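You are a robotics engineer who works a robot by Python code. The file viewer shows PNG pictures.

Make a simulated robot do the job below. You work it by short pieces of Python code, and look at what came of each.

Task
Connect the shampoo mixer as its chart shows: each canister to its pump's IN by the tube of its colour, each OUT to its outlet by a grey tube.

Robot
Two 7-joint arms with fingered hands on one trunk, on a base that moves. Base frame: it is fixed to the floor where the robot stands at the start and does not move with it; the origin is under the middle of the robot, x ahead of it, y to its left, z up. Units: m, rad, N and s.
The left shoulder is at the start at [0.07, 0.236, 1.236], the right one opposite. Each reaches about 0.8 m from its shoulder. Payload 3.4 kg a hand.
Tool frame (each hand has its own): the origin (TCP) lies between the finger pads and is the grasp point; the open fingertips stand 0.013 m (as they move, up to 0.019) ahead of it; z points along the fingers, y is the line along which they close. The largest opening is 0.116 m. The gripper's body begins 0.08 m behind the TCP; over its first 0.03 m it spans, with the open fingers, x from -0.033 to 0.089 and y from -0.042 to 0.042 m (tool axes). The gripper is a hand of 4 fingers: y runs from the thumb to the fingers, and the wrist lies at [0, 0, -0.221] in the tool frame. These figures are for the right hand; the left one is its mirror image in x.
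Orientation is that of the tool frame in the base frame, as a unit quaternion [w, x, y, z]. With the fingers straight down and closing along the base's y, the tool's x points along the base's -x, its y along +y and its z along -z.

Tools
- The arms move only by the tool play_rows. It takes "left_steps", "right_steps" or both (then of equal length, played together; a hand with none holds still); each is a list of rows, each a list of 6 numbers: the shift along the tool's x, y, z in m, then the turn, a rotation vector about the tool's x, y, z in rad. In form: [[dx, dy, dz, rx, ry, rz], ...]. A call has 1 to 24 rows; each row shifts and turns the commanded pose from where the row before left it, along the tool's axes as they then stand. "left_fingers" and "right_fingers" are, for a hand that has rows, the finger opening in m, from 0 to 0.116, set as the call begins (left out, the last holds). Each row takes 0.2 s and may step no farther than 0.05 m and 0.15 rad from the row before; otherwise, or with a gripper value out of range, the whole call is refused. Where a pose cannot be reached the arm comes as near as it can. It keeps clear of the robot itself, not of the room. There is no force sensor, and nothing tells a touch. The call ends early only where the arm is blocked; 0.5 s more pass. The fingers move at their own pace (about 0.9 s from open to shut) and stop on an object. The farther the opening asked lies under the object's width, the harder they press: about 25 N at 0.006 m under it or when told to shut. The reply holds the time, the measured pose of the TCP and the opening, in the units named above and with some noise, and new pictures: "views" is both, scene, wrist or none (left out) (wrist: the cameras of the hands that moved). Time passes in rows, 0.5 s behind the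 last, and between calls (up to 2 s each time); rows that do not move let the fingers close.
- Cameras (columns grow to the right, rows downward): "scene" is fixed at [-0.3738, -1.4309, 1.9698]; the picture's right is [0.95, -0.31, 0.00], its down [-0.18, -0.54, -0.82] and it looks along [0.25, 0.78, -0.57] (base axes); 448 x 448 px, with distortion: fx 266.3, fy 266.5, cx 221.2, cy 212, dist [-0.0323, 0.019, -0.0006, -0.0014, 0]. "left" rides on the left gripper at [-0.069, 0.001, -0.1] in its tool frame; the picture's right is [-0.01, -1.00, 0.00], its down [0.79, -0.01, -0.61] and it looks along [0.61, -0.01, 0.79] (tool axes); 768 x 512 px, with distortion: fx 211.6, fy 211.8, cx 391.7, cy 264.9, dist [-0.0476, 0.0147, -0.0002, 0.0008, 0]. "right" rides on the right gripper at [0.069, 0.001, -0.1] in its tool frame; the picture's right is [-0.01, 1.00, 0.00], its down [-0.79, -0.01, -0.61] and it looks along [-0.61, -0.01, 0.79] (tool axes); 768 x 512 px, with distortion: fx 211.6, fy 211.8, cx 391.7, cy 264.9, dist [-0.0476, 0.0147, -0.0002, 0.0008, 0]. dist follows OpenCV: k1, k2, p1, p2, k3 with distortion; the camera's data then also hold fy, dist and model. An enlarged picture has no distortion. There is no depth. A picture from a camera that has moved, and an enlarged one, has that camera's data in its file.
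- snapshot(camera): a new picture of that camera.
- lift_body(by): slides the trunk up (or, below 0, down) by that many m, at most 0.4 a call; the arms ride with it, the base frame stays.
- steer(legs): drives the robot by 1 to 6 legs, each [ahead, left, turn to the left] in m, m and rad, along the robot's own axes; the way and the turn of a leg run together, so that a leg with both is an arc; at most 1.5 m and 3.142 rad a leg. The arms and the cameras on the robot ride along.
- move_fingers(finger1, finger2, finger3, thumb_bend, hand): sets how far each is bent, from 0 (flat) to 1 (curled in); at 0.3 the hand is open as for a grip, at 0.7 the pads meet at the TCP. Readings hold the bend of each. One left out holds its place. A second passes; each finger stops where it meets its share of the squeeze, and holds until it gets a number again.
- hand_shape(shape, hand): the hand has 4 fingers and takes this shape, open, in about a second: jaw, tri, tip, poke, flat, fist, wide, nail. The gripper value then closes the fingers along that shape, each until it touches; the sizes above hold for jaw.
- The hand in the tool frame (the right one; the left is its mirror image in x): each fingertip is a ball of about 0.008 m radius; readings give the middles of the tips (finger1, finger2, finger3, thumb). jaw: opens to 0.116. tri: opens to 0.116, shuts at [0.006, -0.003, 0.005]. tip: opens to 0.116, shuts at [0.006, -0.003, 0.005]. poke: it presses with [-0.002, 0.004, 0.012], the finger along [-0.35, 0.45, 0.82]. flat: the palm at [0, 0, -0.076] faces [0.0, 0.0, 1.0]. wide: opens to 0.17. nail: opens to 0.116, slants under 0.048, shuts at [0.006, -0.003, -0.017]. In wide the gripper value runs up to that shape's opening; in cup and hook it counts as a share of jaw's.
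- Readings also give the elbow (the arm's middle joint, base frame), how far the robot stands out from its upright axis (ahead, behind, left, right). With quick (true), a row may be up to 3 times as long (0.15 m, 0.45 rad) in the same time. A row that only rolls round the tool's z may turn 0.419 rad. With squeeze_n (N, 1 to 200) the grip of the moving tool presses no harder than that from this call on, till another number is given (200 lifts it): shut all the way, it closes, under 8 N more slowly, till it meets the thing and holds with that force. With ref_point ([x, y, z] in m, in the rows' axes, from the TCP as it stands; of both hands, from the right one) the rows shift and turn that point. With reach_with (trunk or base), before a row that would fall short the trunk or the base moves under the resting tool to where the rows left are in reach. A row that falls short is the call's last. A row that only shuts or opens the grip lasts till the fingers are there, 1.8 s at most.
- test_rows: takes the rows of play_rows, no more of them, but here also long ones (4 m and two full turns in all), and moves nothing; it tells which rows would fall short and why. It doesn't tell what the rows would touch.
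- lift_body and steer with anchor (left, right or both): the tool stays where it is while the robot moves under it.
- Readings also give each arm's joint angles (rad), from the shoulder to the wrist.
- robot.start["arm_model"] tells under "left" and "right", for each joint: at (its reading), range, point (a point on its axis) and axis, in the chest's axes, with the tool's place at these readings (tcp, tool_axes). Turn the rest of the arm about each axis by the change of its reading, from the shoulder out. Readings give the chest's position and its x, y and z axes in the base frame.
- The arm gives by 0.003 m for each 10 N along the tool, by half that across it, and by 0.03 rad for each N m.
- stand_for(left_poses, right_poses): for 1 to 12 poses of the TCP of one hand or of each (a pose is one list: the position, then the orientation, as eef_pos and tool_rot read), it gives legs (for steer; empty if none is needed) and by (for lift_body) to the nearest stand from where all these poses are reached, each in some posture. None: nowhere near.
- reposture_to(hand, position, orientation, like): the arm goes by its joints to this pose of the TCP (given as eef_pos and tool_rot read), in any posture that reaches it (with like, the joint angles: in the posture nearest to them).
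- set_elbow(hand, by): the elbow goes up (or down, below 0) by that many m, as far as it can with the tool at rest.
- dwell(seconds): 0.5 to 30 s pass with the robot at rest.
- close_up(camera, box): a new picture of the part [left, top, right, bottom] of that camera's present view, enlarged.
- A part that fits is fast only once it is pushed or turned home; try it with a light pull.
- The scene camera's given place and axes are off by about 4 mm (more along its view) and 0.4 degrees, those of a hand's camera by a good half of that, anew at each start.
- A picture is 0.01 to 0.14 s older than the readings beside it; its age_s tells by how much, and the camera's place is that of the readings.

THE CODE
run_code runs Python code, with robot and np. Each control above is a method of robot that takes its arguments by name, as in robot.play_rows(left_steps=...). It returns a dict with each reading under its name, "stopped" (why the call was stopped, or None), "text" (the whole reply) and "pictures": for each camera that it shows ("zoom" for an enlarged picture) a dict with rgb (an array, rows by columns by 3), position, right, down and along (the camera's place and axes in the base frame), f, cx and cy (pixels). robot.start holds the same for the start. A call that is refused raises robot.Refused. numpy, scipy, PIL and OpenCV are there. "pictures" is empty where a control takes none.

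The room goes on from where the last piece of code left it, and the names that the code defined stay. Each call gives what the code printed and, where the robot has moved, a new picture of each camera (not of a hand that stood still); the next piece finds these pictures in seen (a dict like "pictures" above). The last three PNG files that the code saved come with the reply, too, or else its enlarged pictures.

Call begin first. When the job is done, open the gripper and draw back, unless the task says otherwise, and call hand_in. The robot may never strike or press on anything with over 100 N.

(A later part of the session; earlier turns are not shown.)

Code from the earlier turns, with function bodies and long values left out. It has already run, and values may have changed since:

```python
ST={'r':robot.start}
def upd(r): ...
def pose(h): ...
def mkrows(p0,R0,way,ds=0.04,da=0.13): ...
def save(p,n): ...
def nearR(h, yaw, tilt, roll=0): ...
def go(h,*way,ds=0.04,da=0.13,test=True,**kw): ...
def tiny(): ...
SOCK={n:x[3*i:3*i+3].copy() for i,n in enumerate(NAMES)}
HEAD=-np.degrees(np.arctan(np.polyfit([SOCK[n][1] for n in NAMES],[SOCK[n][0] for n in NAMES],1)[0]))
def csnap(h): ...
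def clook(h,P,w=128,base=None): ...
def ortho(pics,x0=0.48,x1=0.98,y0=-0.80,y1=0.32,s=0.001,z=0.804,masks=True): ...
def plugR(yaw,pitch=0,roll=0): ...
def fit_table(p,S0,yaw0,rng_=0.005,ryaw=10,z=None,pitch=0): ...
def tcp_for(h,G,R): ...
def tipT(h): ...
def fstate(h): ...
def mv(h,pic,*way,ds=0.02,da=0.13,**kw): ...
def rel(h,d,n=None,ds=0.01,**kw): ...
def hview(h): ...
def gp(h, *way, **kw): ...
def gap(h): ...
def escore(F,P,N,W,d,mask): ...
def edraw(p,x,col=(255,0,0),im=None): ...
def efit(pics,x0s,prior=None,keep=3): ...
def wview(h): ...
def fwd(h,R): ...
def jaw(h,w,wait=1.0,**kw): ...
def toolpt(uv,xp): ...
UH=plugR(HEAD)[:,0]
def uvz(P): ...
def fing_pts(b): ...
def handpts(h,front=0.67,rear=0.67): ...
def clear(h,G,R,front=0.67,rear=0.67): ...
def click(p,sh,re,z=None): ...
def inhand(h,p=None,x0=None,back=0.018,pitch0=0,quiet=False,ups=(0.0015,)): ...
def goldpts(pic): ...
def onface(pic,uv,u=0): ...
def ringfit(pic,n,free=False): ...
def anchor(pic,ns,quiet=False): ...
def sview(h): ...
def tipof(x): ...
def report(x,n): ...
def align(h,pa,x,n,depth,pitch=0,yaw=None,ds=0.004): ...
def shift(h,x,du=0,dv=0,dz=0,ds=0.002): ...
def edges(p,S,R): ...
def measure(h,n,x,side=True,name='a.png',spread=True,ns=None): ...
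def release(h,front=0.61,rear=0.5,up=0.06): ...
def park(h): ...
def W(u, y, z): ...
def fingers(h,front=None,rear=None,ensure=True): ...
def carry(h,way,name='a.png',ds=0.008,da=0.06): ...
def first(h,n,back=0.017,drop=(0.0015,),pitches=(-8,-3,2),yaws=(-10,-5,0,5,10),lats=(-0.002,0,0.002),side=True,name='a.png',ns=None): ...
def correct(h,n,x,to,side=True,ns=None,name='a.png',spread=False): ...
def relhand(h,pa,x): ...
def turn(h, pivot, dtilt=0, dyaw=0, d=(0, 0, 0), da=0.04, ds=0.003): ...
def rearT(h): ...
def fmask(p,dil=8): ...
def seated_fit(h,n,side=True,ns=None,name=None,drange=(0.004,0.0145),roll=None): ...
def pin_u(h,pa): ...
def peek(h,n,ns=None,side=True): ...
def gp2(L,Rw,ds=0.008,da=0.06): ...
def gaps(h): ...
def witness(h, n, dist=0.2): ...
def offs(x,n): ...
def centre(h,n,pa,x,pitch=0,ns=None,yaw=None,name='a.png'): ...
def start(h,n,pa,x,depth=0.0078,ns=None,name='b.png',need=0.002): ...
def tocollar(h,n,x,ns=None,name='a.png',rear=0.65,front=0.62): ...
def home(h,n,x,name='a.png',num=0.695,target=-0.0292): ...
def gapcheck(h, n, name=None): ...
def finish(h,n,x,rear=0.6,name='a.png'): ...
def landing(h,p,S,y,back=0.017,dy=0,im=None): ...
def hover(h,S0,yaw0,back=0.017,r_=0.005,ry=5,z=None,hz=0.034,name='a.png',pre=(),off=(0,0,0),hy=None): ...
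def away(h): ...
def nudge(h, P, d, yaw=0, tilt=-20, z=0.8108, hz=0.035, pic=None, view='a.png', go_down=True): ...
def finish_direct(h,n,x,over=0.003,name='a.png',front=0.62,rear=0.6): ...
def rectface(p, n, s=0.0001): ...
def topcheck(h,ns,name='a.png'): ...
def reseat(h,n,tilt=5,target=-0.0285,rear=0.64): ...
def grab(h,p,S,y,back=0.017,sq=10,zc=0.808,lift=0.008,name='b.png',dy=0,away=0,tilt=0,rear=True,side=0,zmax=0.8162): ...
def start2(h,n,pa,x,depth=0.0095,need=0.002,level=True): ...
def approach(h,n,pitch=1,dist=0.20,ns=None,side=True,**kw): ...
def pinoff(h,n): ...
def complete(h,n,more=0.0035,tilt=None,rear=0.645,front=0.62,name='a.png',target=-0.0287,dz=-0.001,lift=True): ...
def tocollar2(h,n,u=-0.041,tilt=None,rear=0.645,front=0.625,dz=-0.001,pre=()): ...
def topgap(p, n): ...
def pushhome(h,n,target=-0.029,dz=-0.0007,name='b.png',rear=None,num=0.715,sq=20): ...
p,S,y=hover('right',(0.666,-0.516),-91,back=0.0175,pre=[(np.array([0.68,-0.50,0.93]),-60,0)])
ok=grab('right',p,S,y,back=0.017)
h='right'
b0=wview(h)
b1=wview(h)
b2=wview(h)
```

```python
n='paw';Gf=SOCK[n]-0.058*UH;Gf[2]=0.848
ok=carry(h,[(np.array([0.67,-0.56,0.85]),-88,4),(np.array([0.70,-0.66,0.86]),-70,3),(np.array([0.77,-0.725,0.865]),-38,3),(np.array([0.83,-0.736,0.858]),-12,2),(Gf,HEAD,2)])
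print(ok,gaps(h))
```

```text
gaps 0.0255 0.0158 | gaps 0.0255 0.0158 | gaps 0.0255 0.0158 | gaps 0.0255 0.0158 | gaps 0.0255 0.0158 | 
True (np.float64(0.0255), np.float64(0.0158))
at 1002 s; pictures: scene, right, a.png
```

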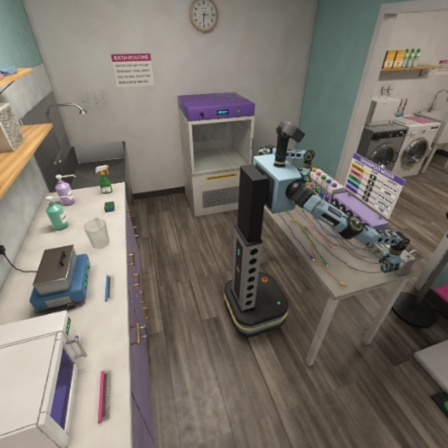

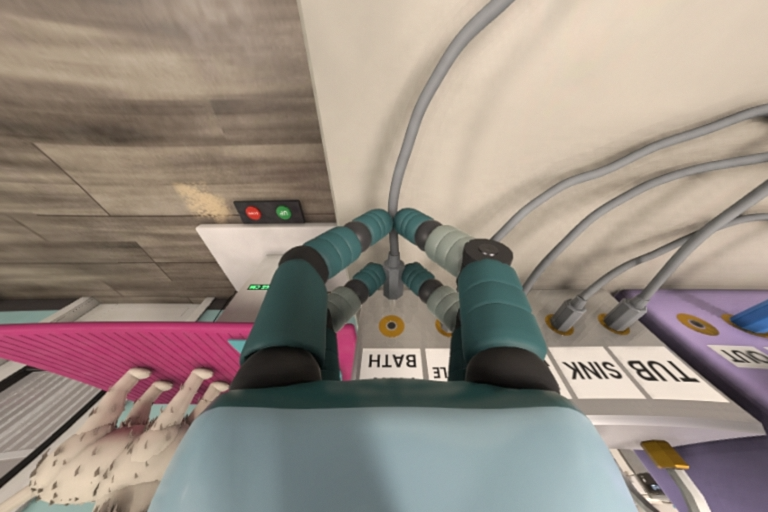

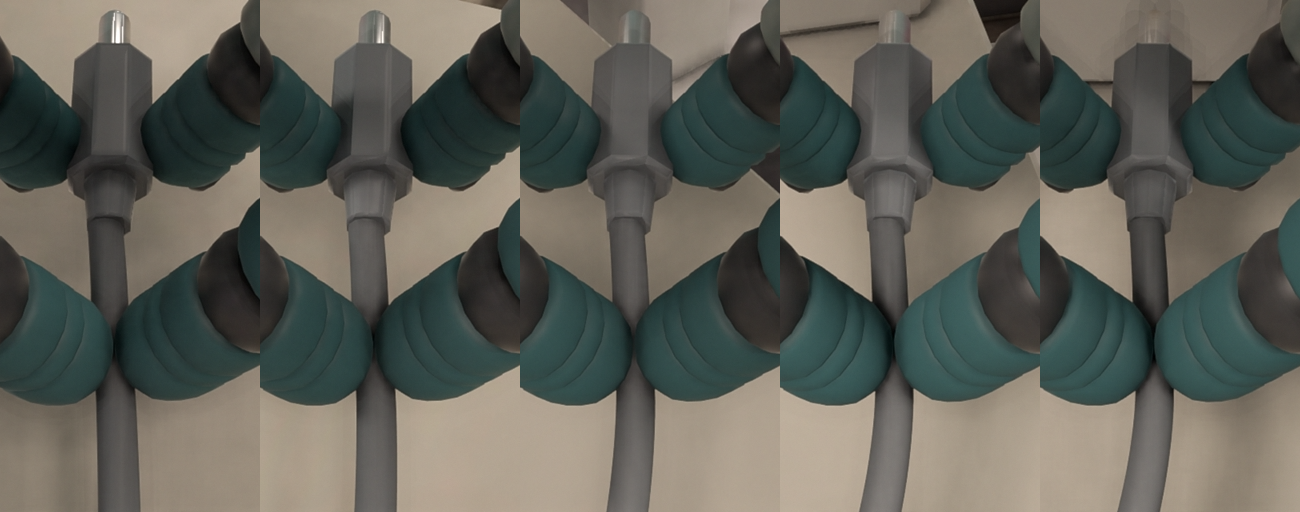

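```python
x,pa=approach(h,'paw',pitch=1,dist=0.29,ns=['bottle'])
```

```text
tip depth -27.1 left 0.0 up 0.3 mm; yaw err -1.8 pitch 1.5 roll -2
rel. hand: yaw -2.0 pitch -0.6 | pinch back 16.9 side -2.0 above axis 1.1 mm, score 0.370
clear ('outlet', np.float64(0.0245))
tip depth -7.4 left 0.2 up 0.0 mm; yaw err -1.2 pitch -7.0 roll 6
tip depth -6.8 left 1.2 up 0.7 mm; yaw err -0.4 pitch -6.5 roll 4
tip depth -5.5 left 1.5 up 1.5 mm; yaw err -0.2 pitch -6.7 roll 2
tip depth -5.7 left 1.7 up 2.8 mm; yaw err 0.6 pitch 2.6 roll -1
tip depth -5.9 left 1.8 up 1.3 mm; yaw err 0.6 pitch 2.5 roll -1
(np.float64(0.0255), np.float64(0.0158))
at 1019 s; pictures: scene, right, left, a.png
```

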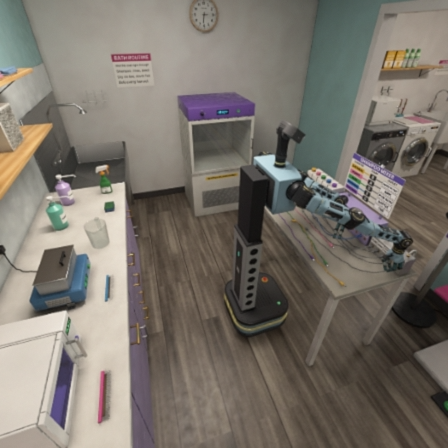

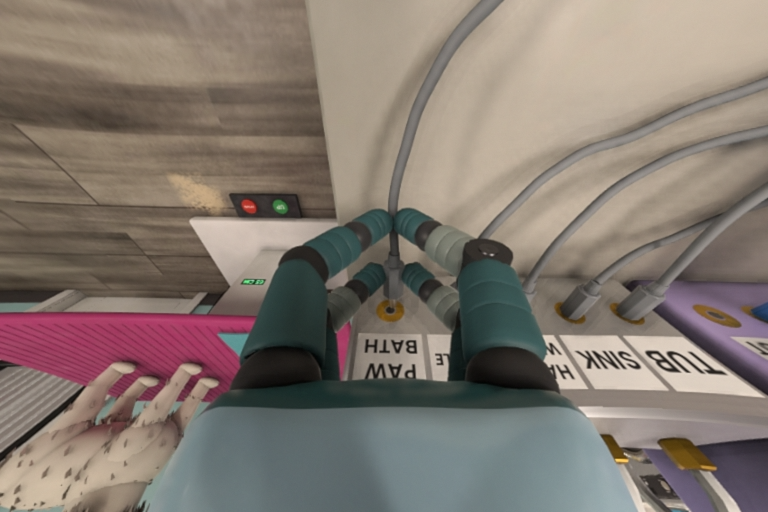

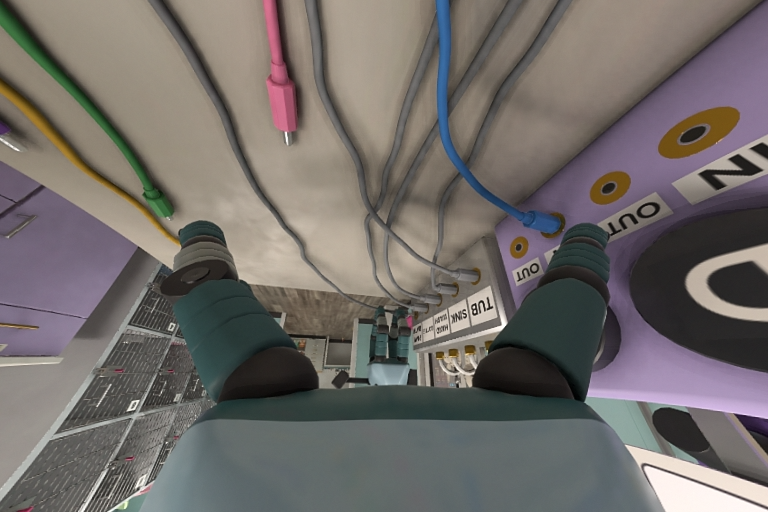

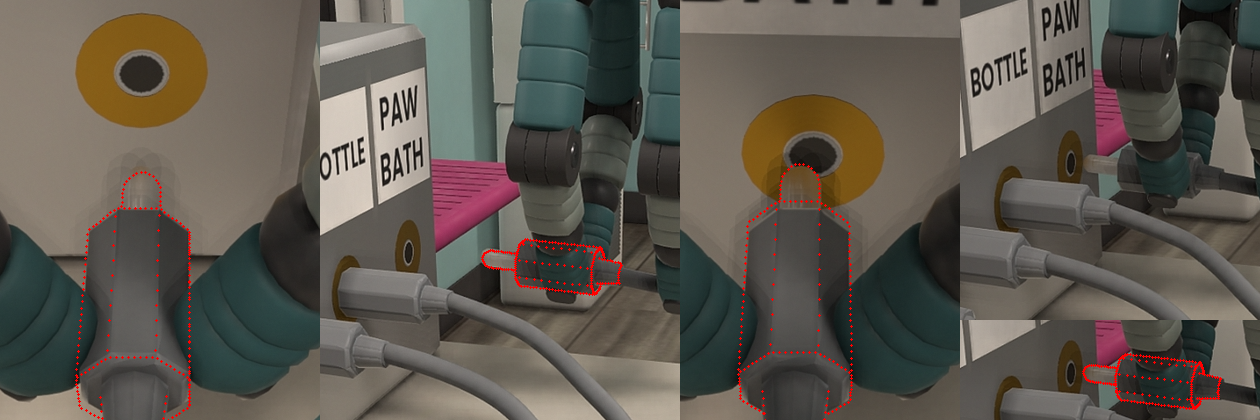

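```python
print(ST['r']['text'])
p0,R0=pose(h)
print(robot.test_rows(right_steps=[[float(v) for v in R0.T@(UH*0.01)]+[0,0,0]]*3)['text'])
tiny()
```

```text
time: 1019.2
left_eef_pos: [0.79, -0.4429, 0.8946]
left_tool_rot: [0.13, 0.775, -0.594, 0.173]
left_gripper_width: 0.1692
left_shape: fingers
left_bend: [0.01, 0.0, 0.0, 0.0]
left_fingertips: [[-0.0194, 0.0917, -0.0113], [0.0186, 0.0914, -0.0123], [0.0194, -0.0946, -0.0141], [-0.0192, -0.0919, -0.0108]]
left_joint angles: [1.073, -0.223, -1.438, 0.874, 1.14, -1.012, -1.813]
left_elbow: [0.6015, -0.0925, 1.1521]
right_eef_pos: [0.866, -0.7365, 0.8518]
right_tool_rot: [0.015, -0.006, 1.0, -0.003]
right_gripper_width: 0.0
right_shape: jaw
right_bend: [0.69, 0.66, 0.67, 0.7]
right_fingertips: [[0.0187, 0.0084, 0.0059], [-0.0187, 0.0132, 0.005], [-0.0192, -0.0123, 0.0051], [0.0177, -0.0074, 0.0051]]
right_joint angles: [1.112, 0.564, -1.03, 0.244, 1.208, -1.23, -1.951]
right_elbow: [0.5982, -0.6079, 1.1783]
trunk travel left (down, up): [-0.779, 0.161]
robot x, y, heading: [0.3028, -0.2442, -0.001]
stands out: [0.604, 0.263, 0.297, 0.544]
chest position: [0.3038, -0.2452, 1.2726]
chest axes: [[1.0, 0.0008, -0.0033], [-0.0007, 1.0, 0.0019], [0.0033, -0.0019, 1.0]]
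right hand would fall short: row 1, 2, 3 (row 1: the arm is stretched; short by 0.011 m and 0.0 rad; the last pose is in reach with the trunk moved by -0.1 m; with reach_with the robot looks for a place from which the rows are in reach)
right fingertips at the last pose, as now bent (base frame): [[0.876, -0.728, 0.846], [0.914, -0.722, 0.848], [0.914, -0.747, 0.849], [0.877, -0.744, 0.846]]
at 1019 s; pictures: scene, t.png
```

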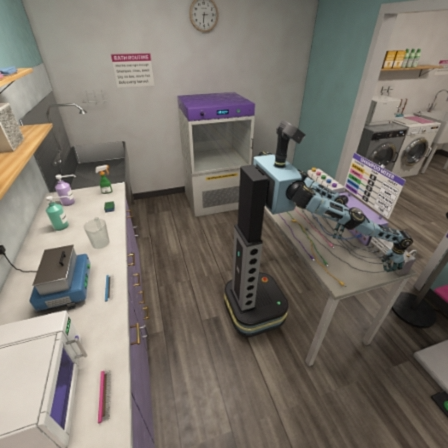

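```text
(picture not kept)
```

```python
rel(h,-0.02*UH,ds=0.004)
r=upd(robot.steer(legs=[[0,-0.13,0]],anchor='both'));print(r['text'])
p0,R0=pose(h)
print(robot.test_rows(right_steps=[[float(v) for v in R0.T@(UH*0.02)]+[0,0,0]]*3)['text'])
tiny()
```

```text
time: 1024.3
left_eef_pos: [0.79, -0.4408, 0.896]
left_tool_rot: [0.13, 0.775, -0.594, 0.173]
left_gripper_width: 0.1692
left_shape: fingers
left_bend: [0.01, 0.0, 0.0, 0.0]
left_fingertips: [[-0.0194, 0.0917, -0.0113], [0.0186, 0.0914, -0.0123], [0.0194, -0.0946, -0.0141], [-0.0192, -0.0919, -0.0108]]
left_joint angles: [1.037, 0.274, -1.424, 1.412, 1.147, -1.051, -1.784]
left_elbow: [0.606, -0.0894, 1.1374]
right_eef_pos: [0.8444, -0.7349, 0.8525]
right_tool_rot: [0.015, -0.007, 1.0, -0.004]
right_gripper_width: 0.0
right_shape: jaw
right_bend: [0.69, 0.66, 0.67, 0.7]
right_fingertips: [[0.0187, 0.0084, 0.0059], [-0.0187, 0.0132, 0.005], [-0.0192, -0.0123, 0.0051], [0.0177, -0.0074, 0.0051]]
right_joint angles: [0.848, 0.775, -1.0, 1.136, 1.094, -1.356, -1.319]
right_elbow: [0.5433, -0.7797, 1.1426]
trunk travel left (down, up): [-0.779, 0.161]
robot x, y, heading: [0.3066, -0.3752, 0.0]
stands out: [0.595, 0.263, 0.349, 0.483]
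chest position: [0.3056, -0.3738, 1.2732]
chest axes: [[1.0, 0.0009, -0.0031], [-0.0009, 1.0, 0.0006], [0.0031, -0.0006, 1.0]]
every row is in reach
right fingertips at the last pose, as now bent (base frame): [[0.886, -0.728, 0.846], [0.924, -0.722, 0.848], [0.924, -0.747, 0.848], [0.887, -0.744, 0.846]]
at 1024 s; pictures: scene, right, t.png
```

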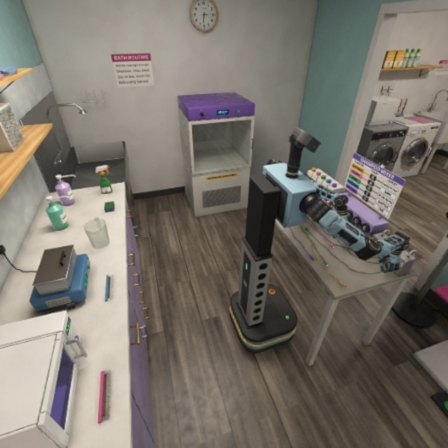

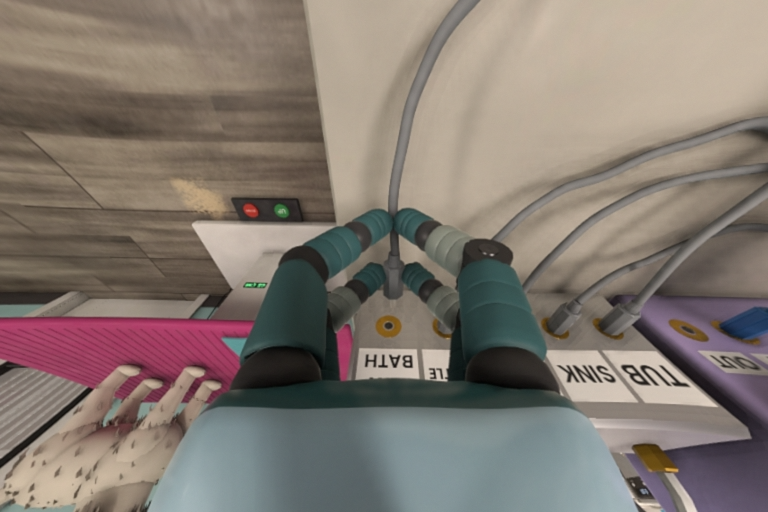

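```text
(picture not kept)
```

```python
x,pa=approach(h,'paw',pitch=1,dist=0.26,ns=['bottle'])
```

```text
tip depth -27.2 left 2.1 up 0.9 mm; yaw err 0.1 pitch 2.5 roll -2
rel. hand: yaw -1.8 pitch 0.8 | pinch back 17.7 side -2.0 above axis 2.0 mm, score 0.374
clear ('outlet', np.float64(0.0244))
tip depth -6.6 left 0.5 up 0.3 mm; yaw err 0.3 pitch 2.4 roll 0
tip depth -2.4 left 0.5 up 0.6 mm; yaw err 0.4 pitch 1.2 roll -3
(np.float64(0.0255), np.float64(0.0158))
extra tilt 0.0 ('outlet', np.float64(0.011)) raise 0.0
pinch u -23.5 left -1.5 up 1.6 gap 25.2
depth by travel 9.2 (np.float64(0.0252), np.float64(0.0158))
at 1037 s; pictures: scene, right, left, a.png, b.png
```

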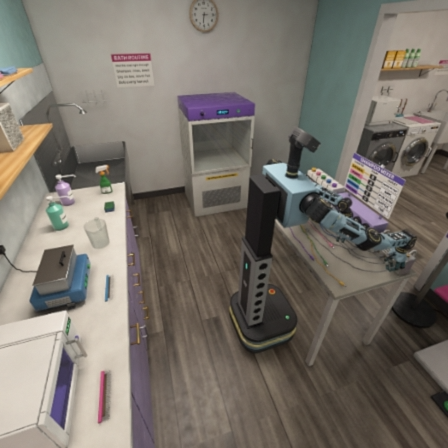

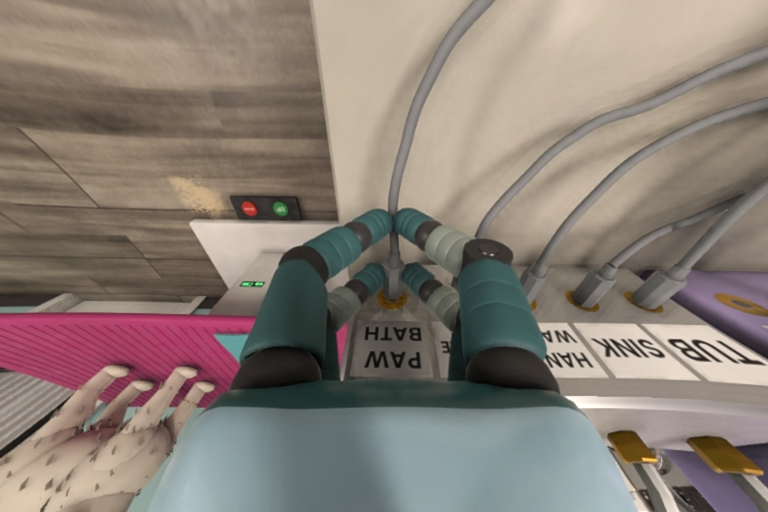

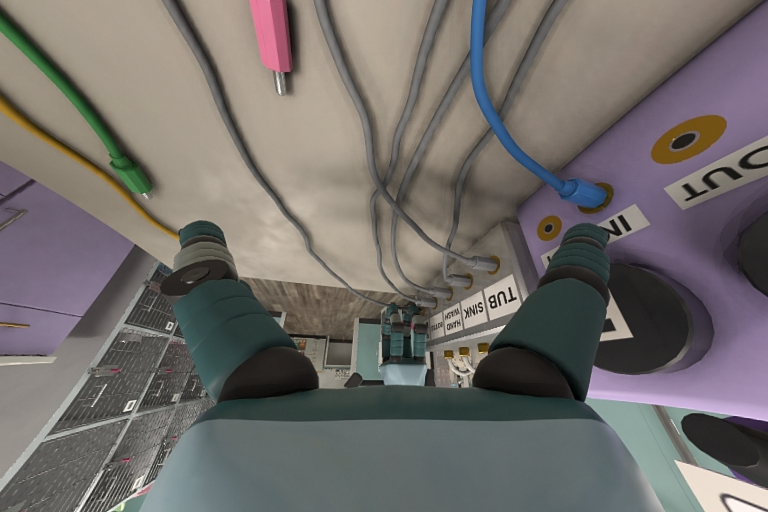

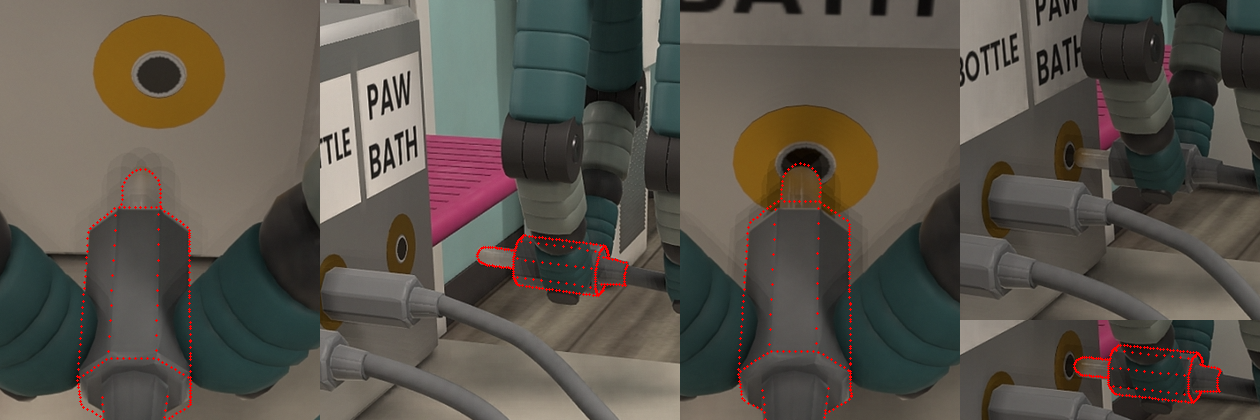

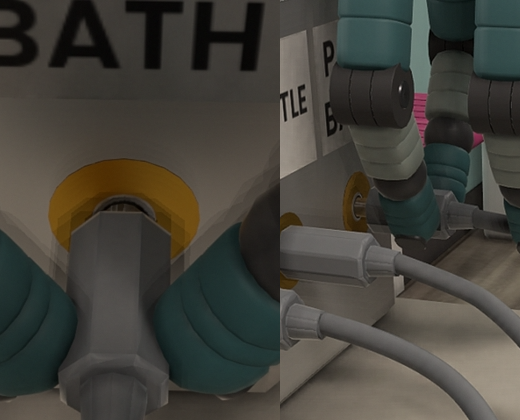

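```python
im=complete(h,'paw')
```

```text
pinch u -22.4 left -2.2 up 1.2 gap 24.2
pinch u -41.8 left 0.4 up -0.8 gap 37.9
at 1046 s; pictures: scene, right, a.png
```

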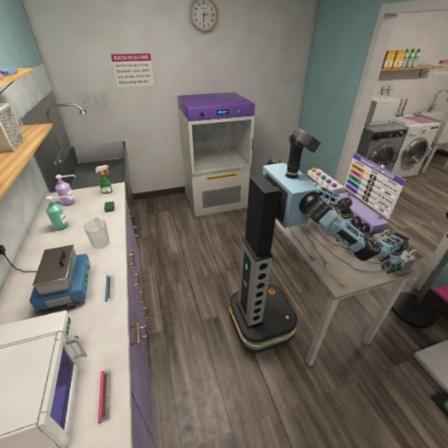

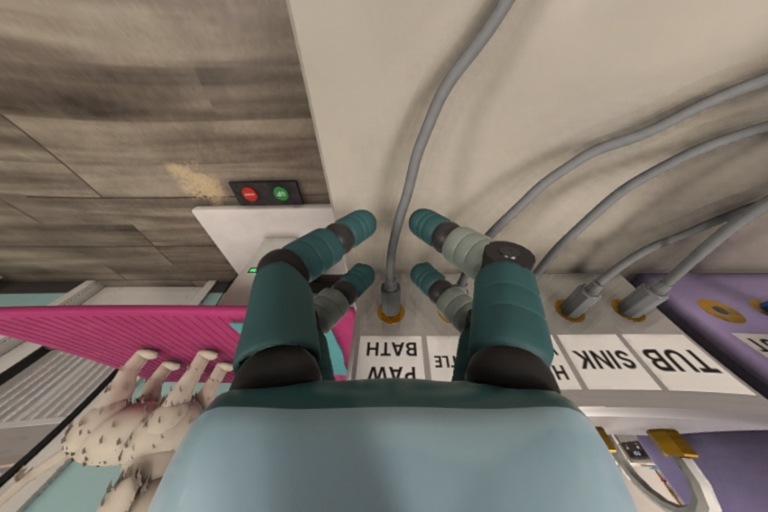

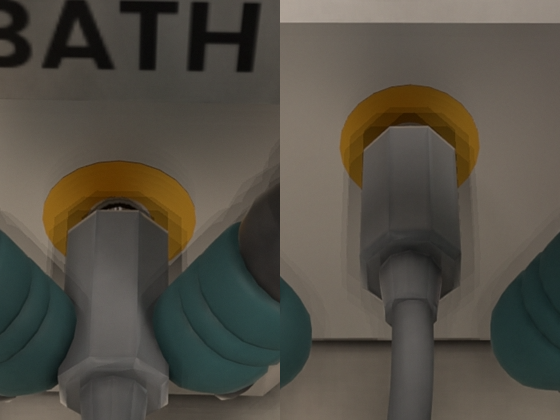

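```python
im=pushhome(h,'paw')
```

```text
right bend [0.64, 0.69, 0.68, 0.64] tips [[0.019, 0.0165, 0.0053], [-0.0196, 0.009, 0.0051], [-0.0188, -0.0101, 0.0055], [0.0183, -0.0163, 0.0044]]
[(-41.8, 19.1), (-38.9, 19.1), (-36.6, 18.8), (-32.2, 19.2), (-31.0, 19.2), (-29.4, 19.2), (-29.1, 20.9), (-28.5, 20.9)]
pinch u -28.5 left -0.4 up -0.7 gap 20.9
pinch u -28.7 left -0.2 up -1.0 gap 19.1
at 1063 s; pictures: scene, right, b.png
```

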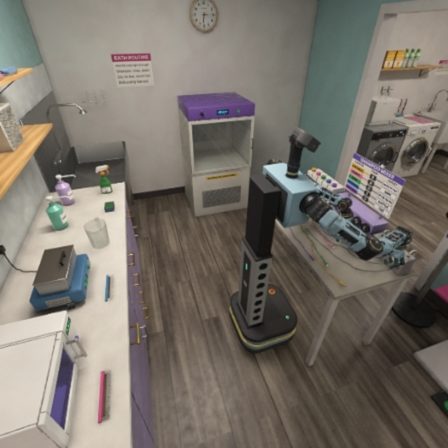

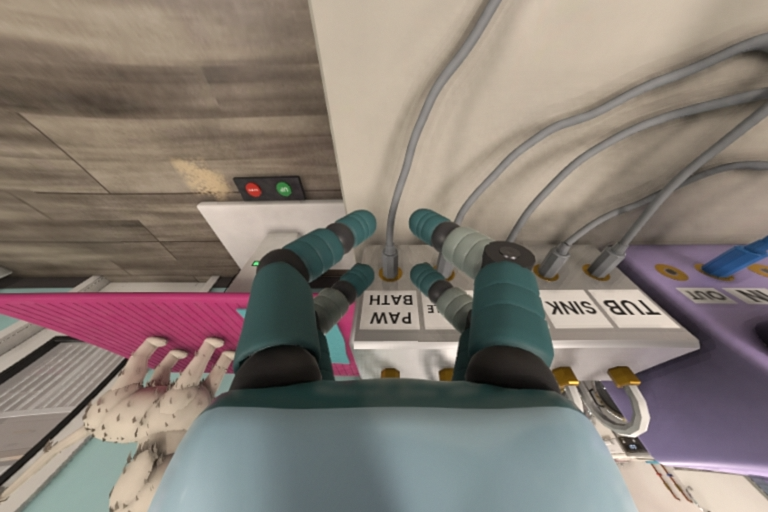

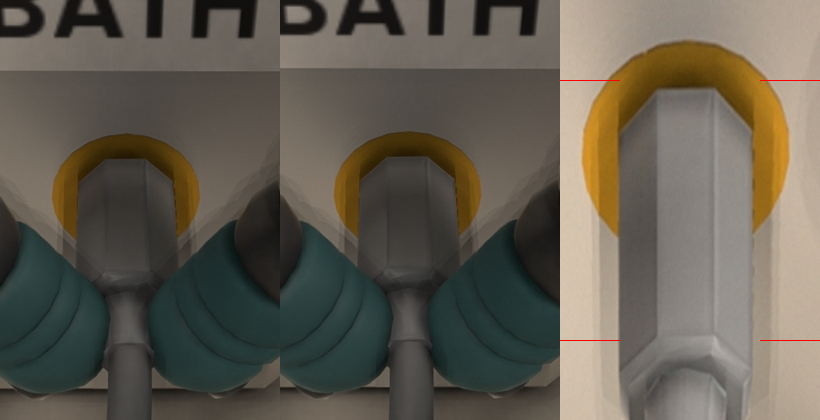

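```python
go('right',(np.array([0.76,-0.70,0.97]),nearR('right',0,5)),(np.array([0.73,-0.64,1.03]),nearR('right',0,-5)))
go('left',(np.array([0.75,-0.38,0.97]),nearR('left',-45,10)),(np.array([0.73,-0.14,1.03]),nearR('left',0,-5)))
fingers('right',0,0)
ps0=[csnap('left'),csnap('right')]
r=upd(robot.steer(legs=[[0,0.19,0]]));print(r['robot x, y, heading'])
ps1=[csnap('left'),csnap('right')]
save(ortho(ps0+ps1),'map.png')
print(robot.start['arm_model']['right'])
```

```text
[0.2979, -0.1822, -0.002]
{'at': [-0.10996, 2.55691, 0.55187, 1.61059, -0.56165, 1.72962, 2.05582], 'range': [[-1.15192, 2.96706], [-0.40143, 2.56563], [-2.56563, 2.56563], [0.03491, 2.51327], [-2.86234, 2.86234], [-2.00713, 2.00713], [-3.00197, 3.00197]], 'point': [[0.0668, -0.1682, 0.0004], [0.0668, -0.2351, 0.0004], [0.0742, -0.2804, 0.0685], [0.1164, -0.3734, 0.2329], [0.2048, -0.3441, 0.2728], [0.3851, -0.2494, 0.3064], [0.3854, -0.2494, 0.2514]], 'axis': [[0.0, -1.0, 0.0008], [-0.9942, 0.0001, 0.1072], [0.0894, -0.5513, 0.8295], [-0.471, 0.7105, 0.5229], [0.8734, 0.459, 0.163], [-0.4647, 0.8854, -0.003], [0.0058, -0.0004, -1.0]], 'slides': [False, False, False, False, False, False, False], 'tcp': [0.3863, -0.2495, 0.085], 'tool_axes': [[-1.0, 0.0016, -0.0058], [0.0016, 1.0, -0.0004], [0.0058, -0.0004, -1.0]]}
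at 1080 s; pictures: scene, right, left, map.png
```

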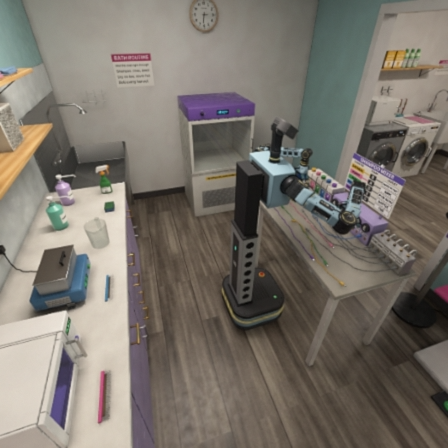

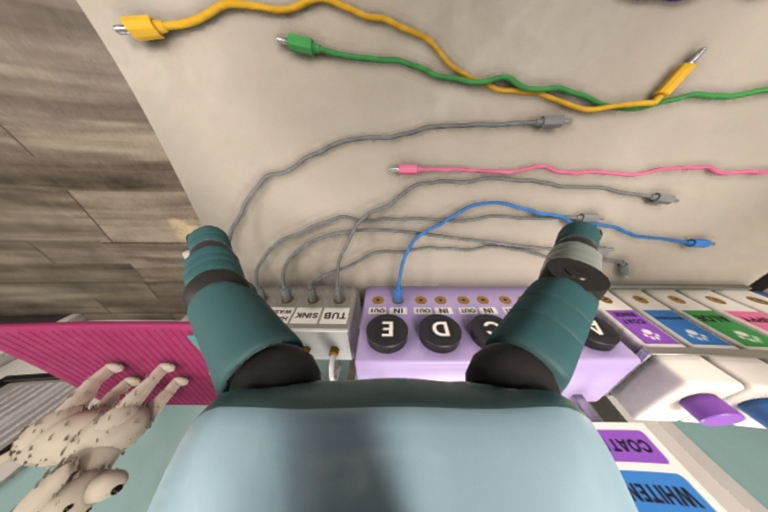

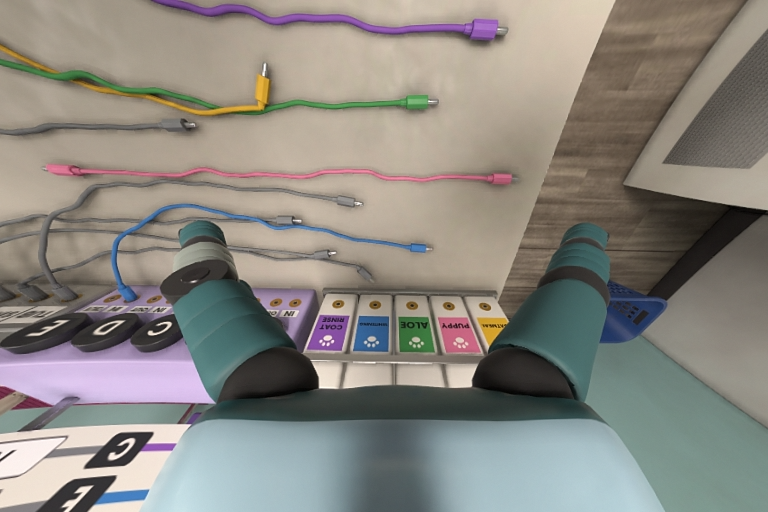

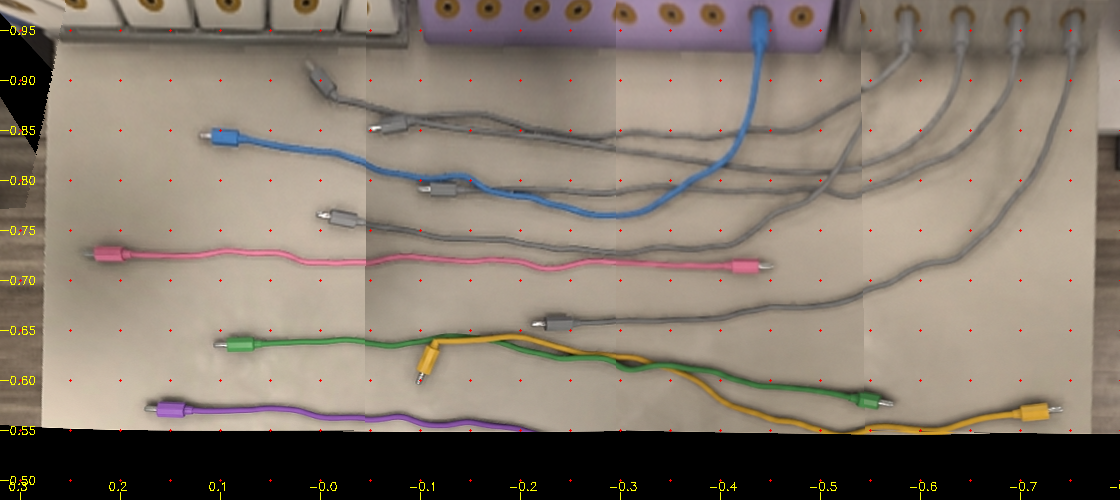

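```python
def trial(h,*way):
    W_=[(tcp_for(h,w[0],nearR(h,w[1],w[2])),nearR(h,w[1],w[2])) for w in way]
    rows=mkrows(*pose(h),W_,0.25,0.6)
    print(len(rows),robot.test_rows(**{h+'_steps':rows[:24]})['text'][:600])
A=np.array
trial('right',(A([0.76,-0.3,0.95]),45,0),(A([0.79,-0.13,0.85]),90,0),(A([0.79,-0.13,0.808]),90,0),(A([0.72,-0.3,0.95]),45,0),(SOCK['Eo']-0.02*UH,0,8))
trial('right',(A([0.76,-0.3,0.95]),45,0),(A([0.66,-0.245,0.85]),90,0),(A([0.66,-0.245,0.808]),90,0),(A([0.72,-0.3,0.95]),45,0),(SOCK['Do']-0.02*UH,0,8))
trial('right',(A([0.76,-0.3,0.95]),45,0),(A([0.76,-0.03,0.85]),80,0),(A([0.76,-0.03,0.808]),80,0),(A([0.72,-0.2,0.95]),45,0),(SOCK['Co']-0.02*UH,0,8))
print(pose('left'));tiny()
```

```text
9 every row is in reach
right fingertips at the last pose, as now bent (base frame): [[0.868, -0.382, 0.857], [0.906, -0.382, 0.862], [0.906, -0.566, 0.862], [0.869, -0.566, 0.857]]
9 every row is in reach
right fingertips at the last pose, as now bent (base frame): [[0.87, -0.304, 0.856], [0.908, -0.304, 0.862], [0.907, -0.488, 0.862], [0.871, -0.488, 0.857]]
9 right hand would fall short: row 4, 5, 6 (row 4: the arm would meet the other arm; short by 0.039 m and 0.087 rad; another posture of the arm reaches the last pose; with reach_with the robot looks for a place from which the rows are in reach)
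right fingertips at the last pose, as now bent (base frame): [[0.872, -0.226, 0.856], [0.909, -0.226, 0.862], [0.909, -0.41, 0.862], [0.872, -0.41, 0.857]]
(array([0.7291, 0.0495, 1.0313]), array([[ 0.9963, -0.0038, -0.0859],
       [-0.0042, -1.    , -0.0038],
       [-0.0859,  0.0042, -0.9963]]))
at 1080 s; pictures: scene, t.png
```

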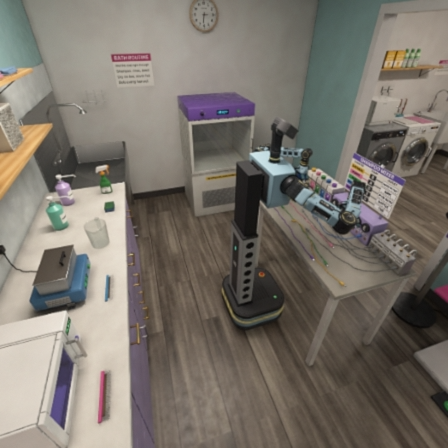

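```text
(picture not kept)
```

```python
go('left',(A([0.70,0.20,1.03]),nearR('left',0,-5)))
h='right'
gp(h,(A([0.76,-0.3,0.96]),45,0))
fingers(h,0.625,0.645)
p,S,y=hover(h,(0.792,-0.112),90,back=0.017,pre=[(A([0.79,-0.14,0.90]),90,0)])
```

```text
go err (array([-0.0006,  0.0026, -0.0025]), array([-0.3535, -0.0707, -0.214 ]))
go err (array([-0.0011,  0.0029, -0.0012]), array([-0.0877,  0.2117,  0.0282]))
plug [ 0.7901 -0.1095  0.808 ] 88.6 score 0.51 shift [-0.0019  0.0025  0.    ]
at 1096 s; pictures: scene, right, left, a.png
```

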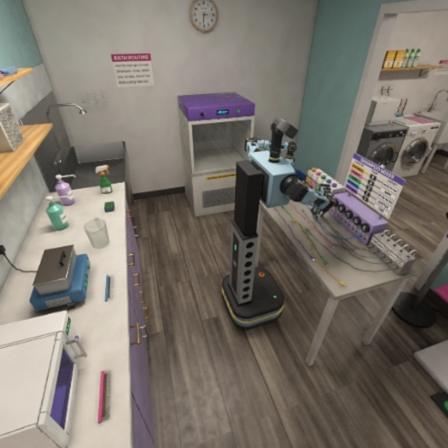

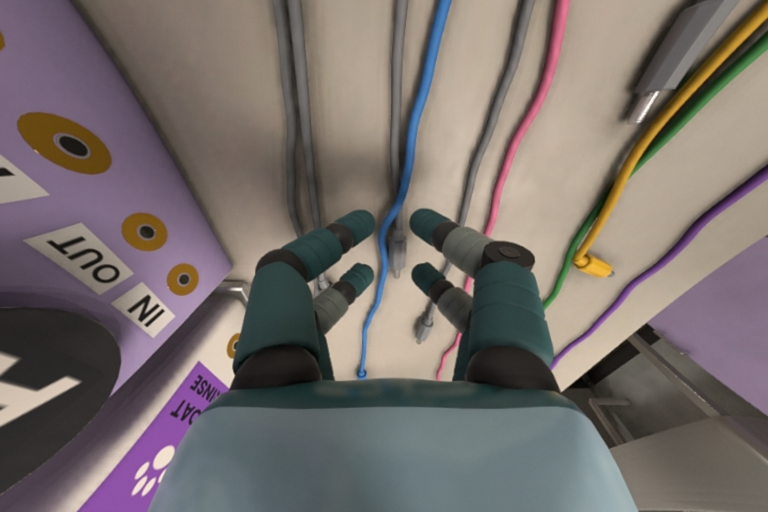

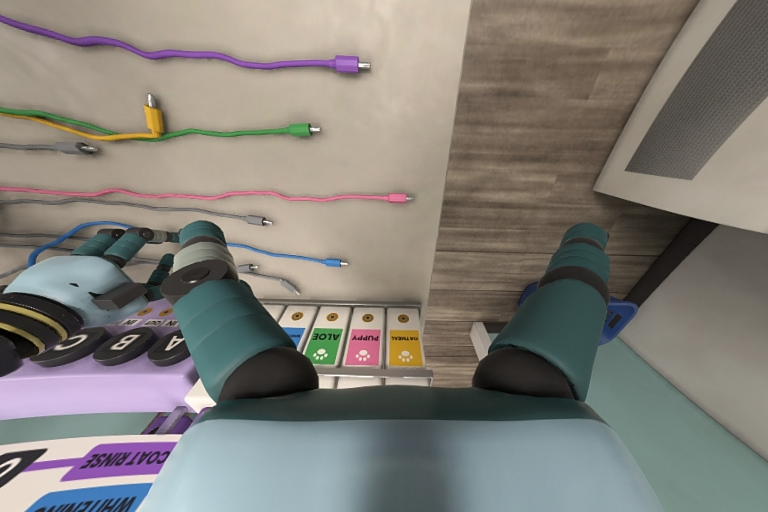

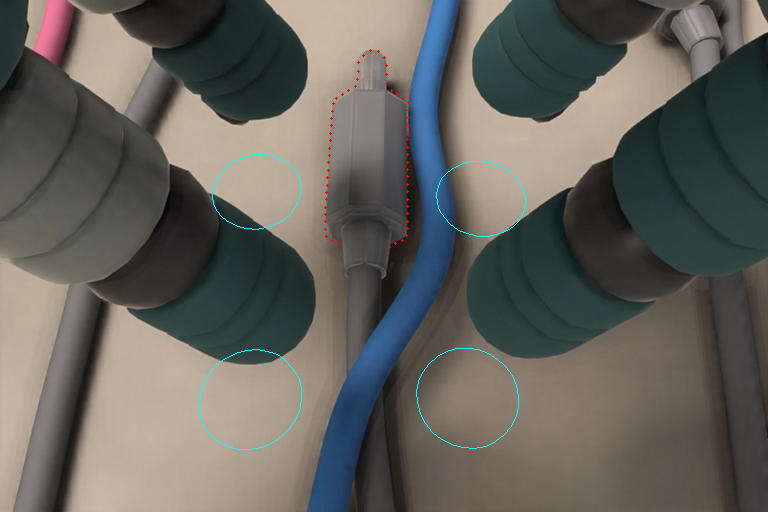

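```python
gp('right',(A([0.77,-0.16,0.92]),85,0),(A([0.74,-0.33,0.97]),60,0))
h='left'
gp(h,(A([0.78,0.12,0.96]),50,0))
fingers(h,0.62,0.64)
p,S,y=hover(h,(0.842,0.11),88,back=0.017,pre=[(A([0.83,0.095,0.90]),88,0)])
```

```text
plug [0.8437 0.1084 0.808 ] 85.3 score 0.69 shift [ 0.0017 -0.0016  0.    ]
at 1111 s; pictures: scene, right, left, a.png
```

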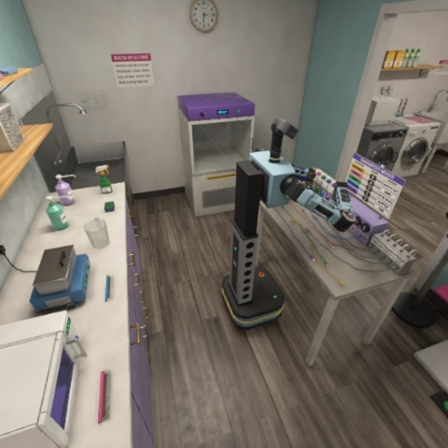

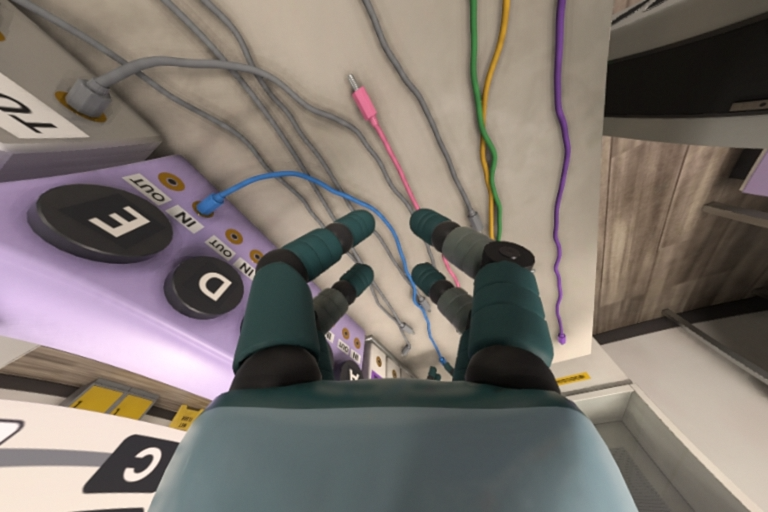

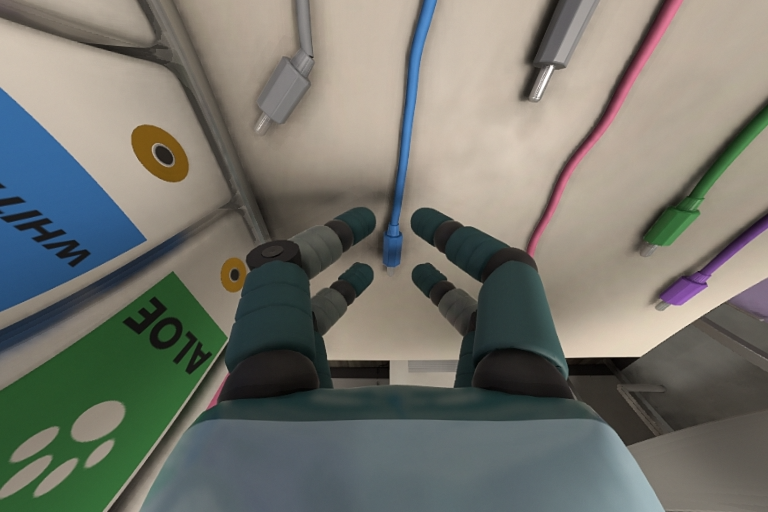

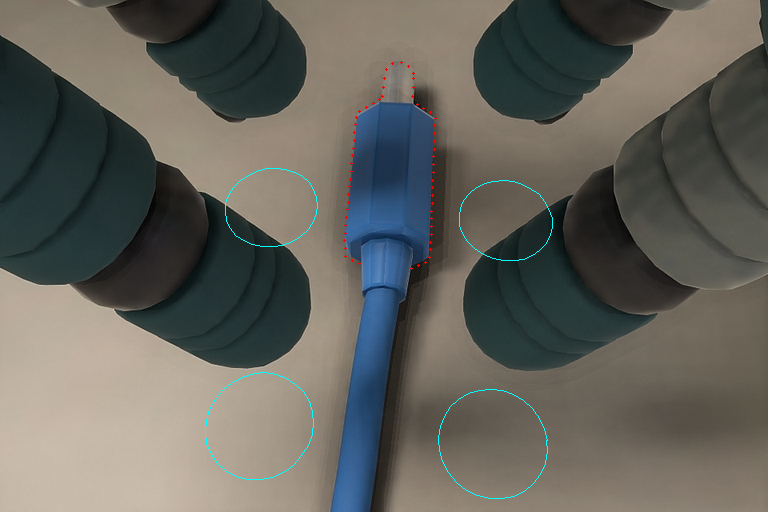

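```python
ok=grab(h,p,S,y,back=0.017);print(ok)
if ok:
    carry(h,[(A([0.84,0.095,0.85]),87,0),(A([0.835,0.12,0.87]),90,0)])
    save(ortho([csnap('right')],x0=0.65,y0=-0.55,y1=0.2),'map.png')
```

```text
stands too high 0.8166142619154837
False
at 1115 s; pictures: scene, left, b.png
```

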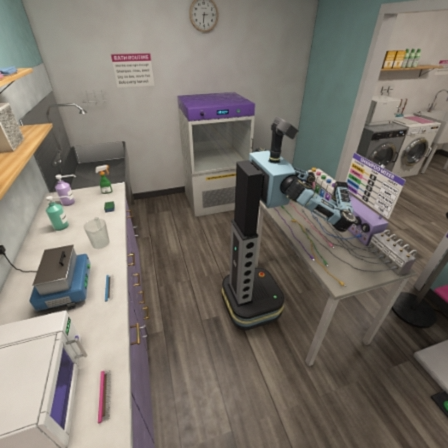

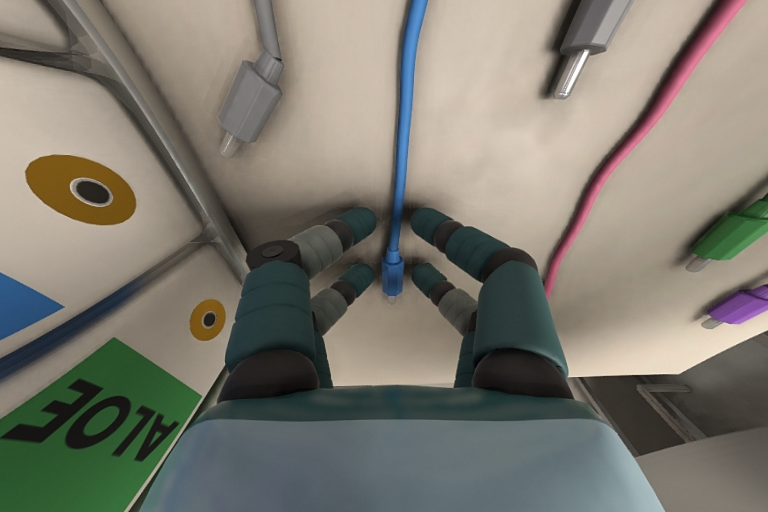

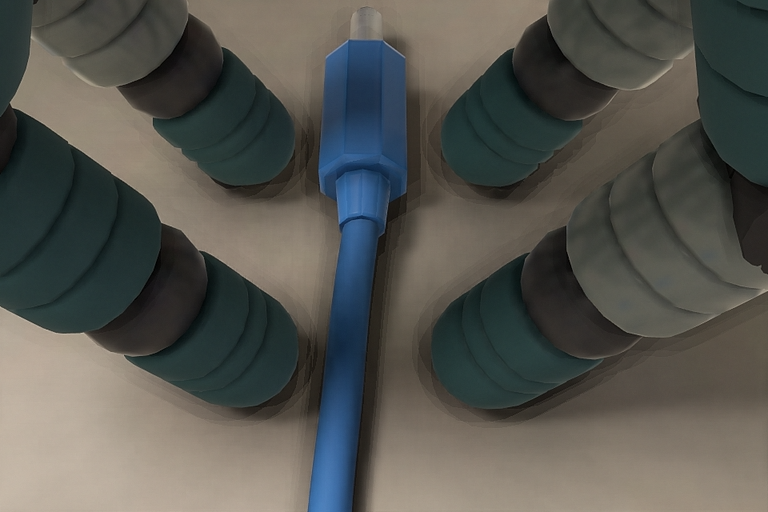

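```python
rel(h,[0,0,0.02]);upd(robot.dwell(seconds=0.5))
p=clook(h,S-0.028*plugR(y)[:,0],170);S,y,s=fit_table(p,S,y,0.004,4);print(S,y,s)
ok=grab(h,p,S,y,back=0.017,zmax=0.818);print(ok)
if ok:
    carry(h,[(A([0.84,0.095,0.85]),87,0),(A([0.835,0.12,0.87]),90,0)])
    save(ortho([csnap('right')],x0=0.65,y0=-0.55,y1=0.2),'map.png')
```

```text
[0.8429 0.1091 0.808 ] 85.42673097715867 0.6818290948867798
left bend [0.7, 0.67, 0.67, 0.7] tips [[-0.0184, 0.0079, 0.0059], [0.0188, 0.0132, 0.0047], [0.0189, -0.0118, 0.0055], [-0.0189, -0.0072, 0.0058]]
tcp z 0.8146 0.8157 0.8156 gaps (np.float64(0.025), np.float64(0.0151))
True
gaps 0.0250 0.0151 | gaps 0.0250 0.0151 |
at 1127 s; pictures: scene, left, b.png, a.png, map.png
```

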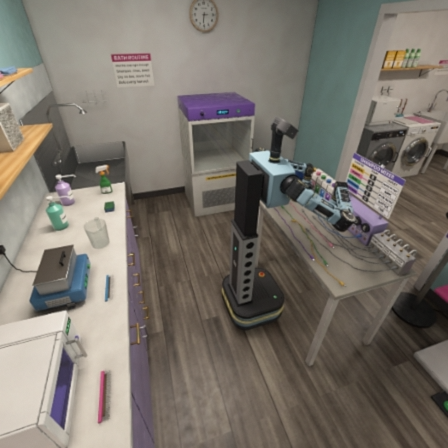

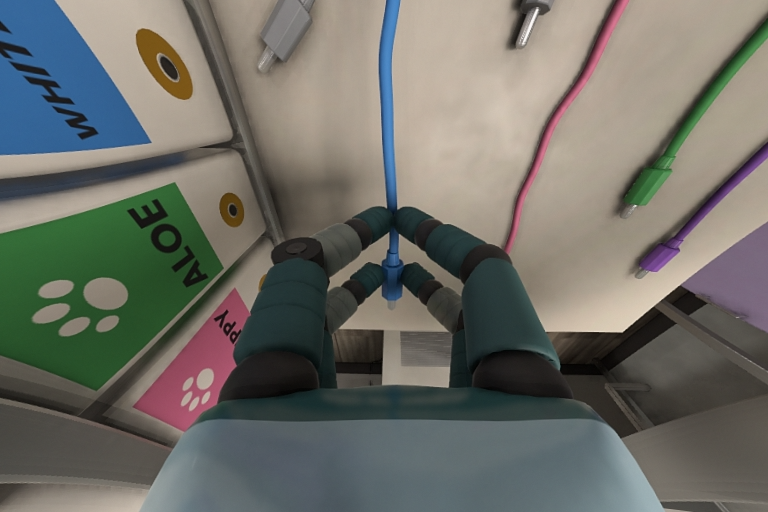

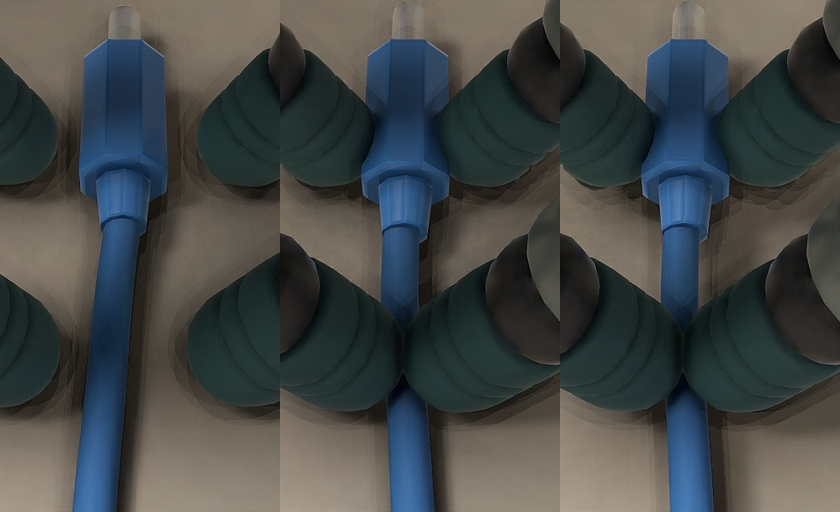

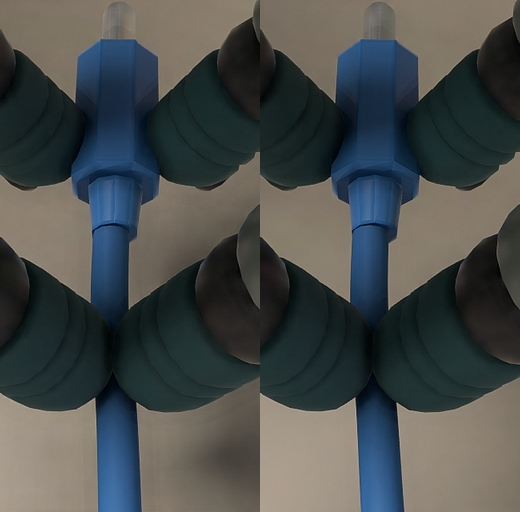

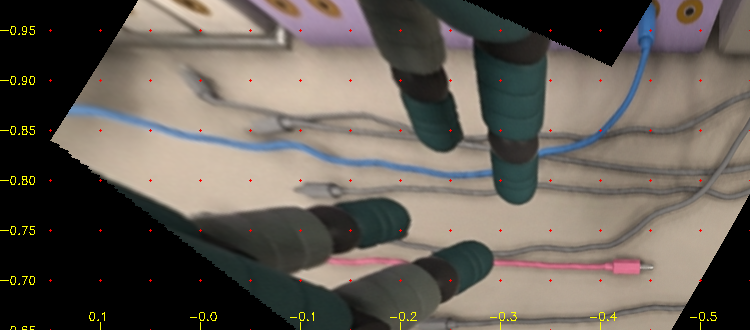

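```python
def putdown(h,G,yaw,front=0.62,rear=0.64,up=0.05):
    G=A([G[0],G[1],0.8125])
    gp(h,(G+[0,0,0.015],yaw,0),ds=0.01);upd(robot.dwell(seconds=0.5))
    p=csnap(h);R=nearR(h,yaw,0);mv(h,p,(tcp_for(h,G-[0,0,0.002],R),R),ds=0.004);upd(robot.dwell(seconds=0.5))
    fingers(h,front,rear,ensure=False);rel(h,[0,0,up],ds=0.015)
putdown('left',(0.835,0.138),90)
gp('left',(A([0.76,0.18,0.97]),50,0),(A([0.70,0.20,1.03]),0,-5))
h='right'
p,S,y=hover(h,(0.790,-0.110),89,back=0.017,pre=[(A([0.78,-0.15,0.90]),89,0)])
```

```text
plug [ 0.7892 -0.1085  0.808 ] 88.9 score 0.44 shift [-0.0008  0.0015  0.    ]
at 1145 s; pictures: scene, right, left, a.png
```

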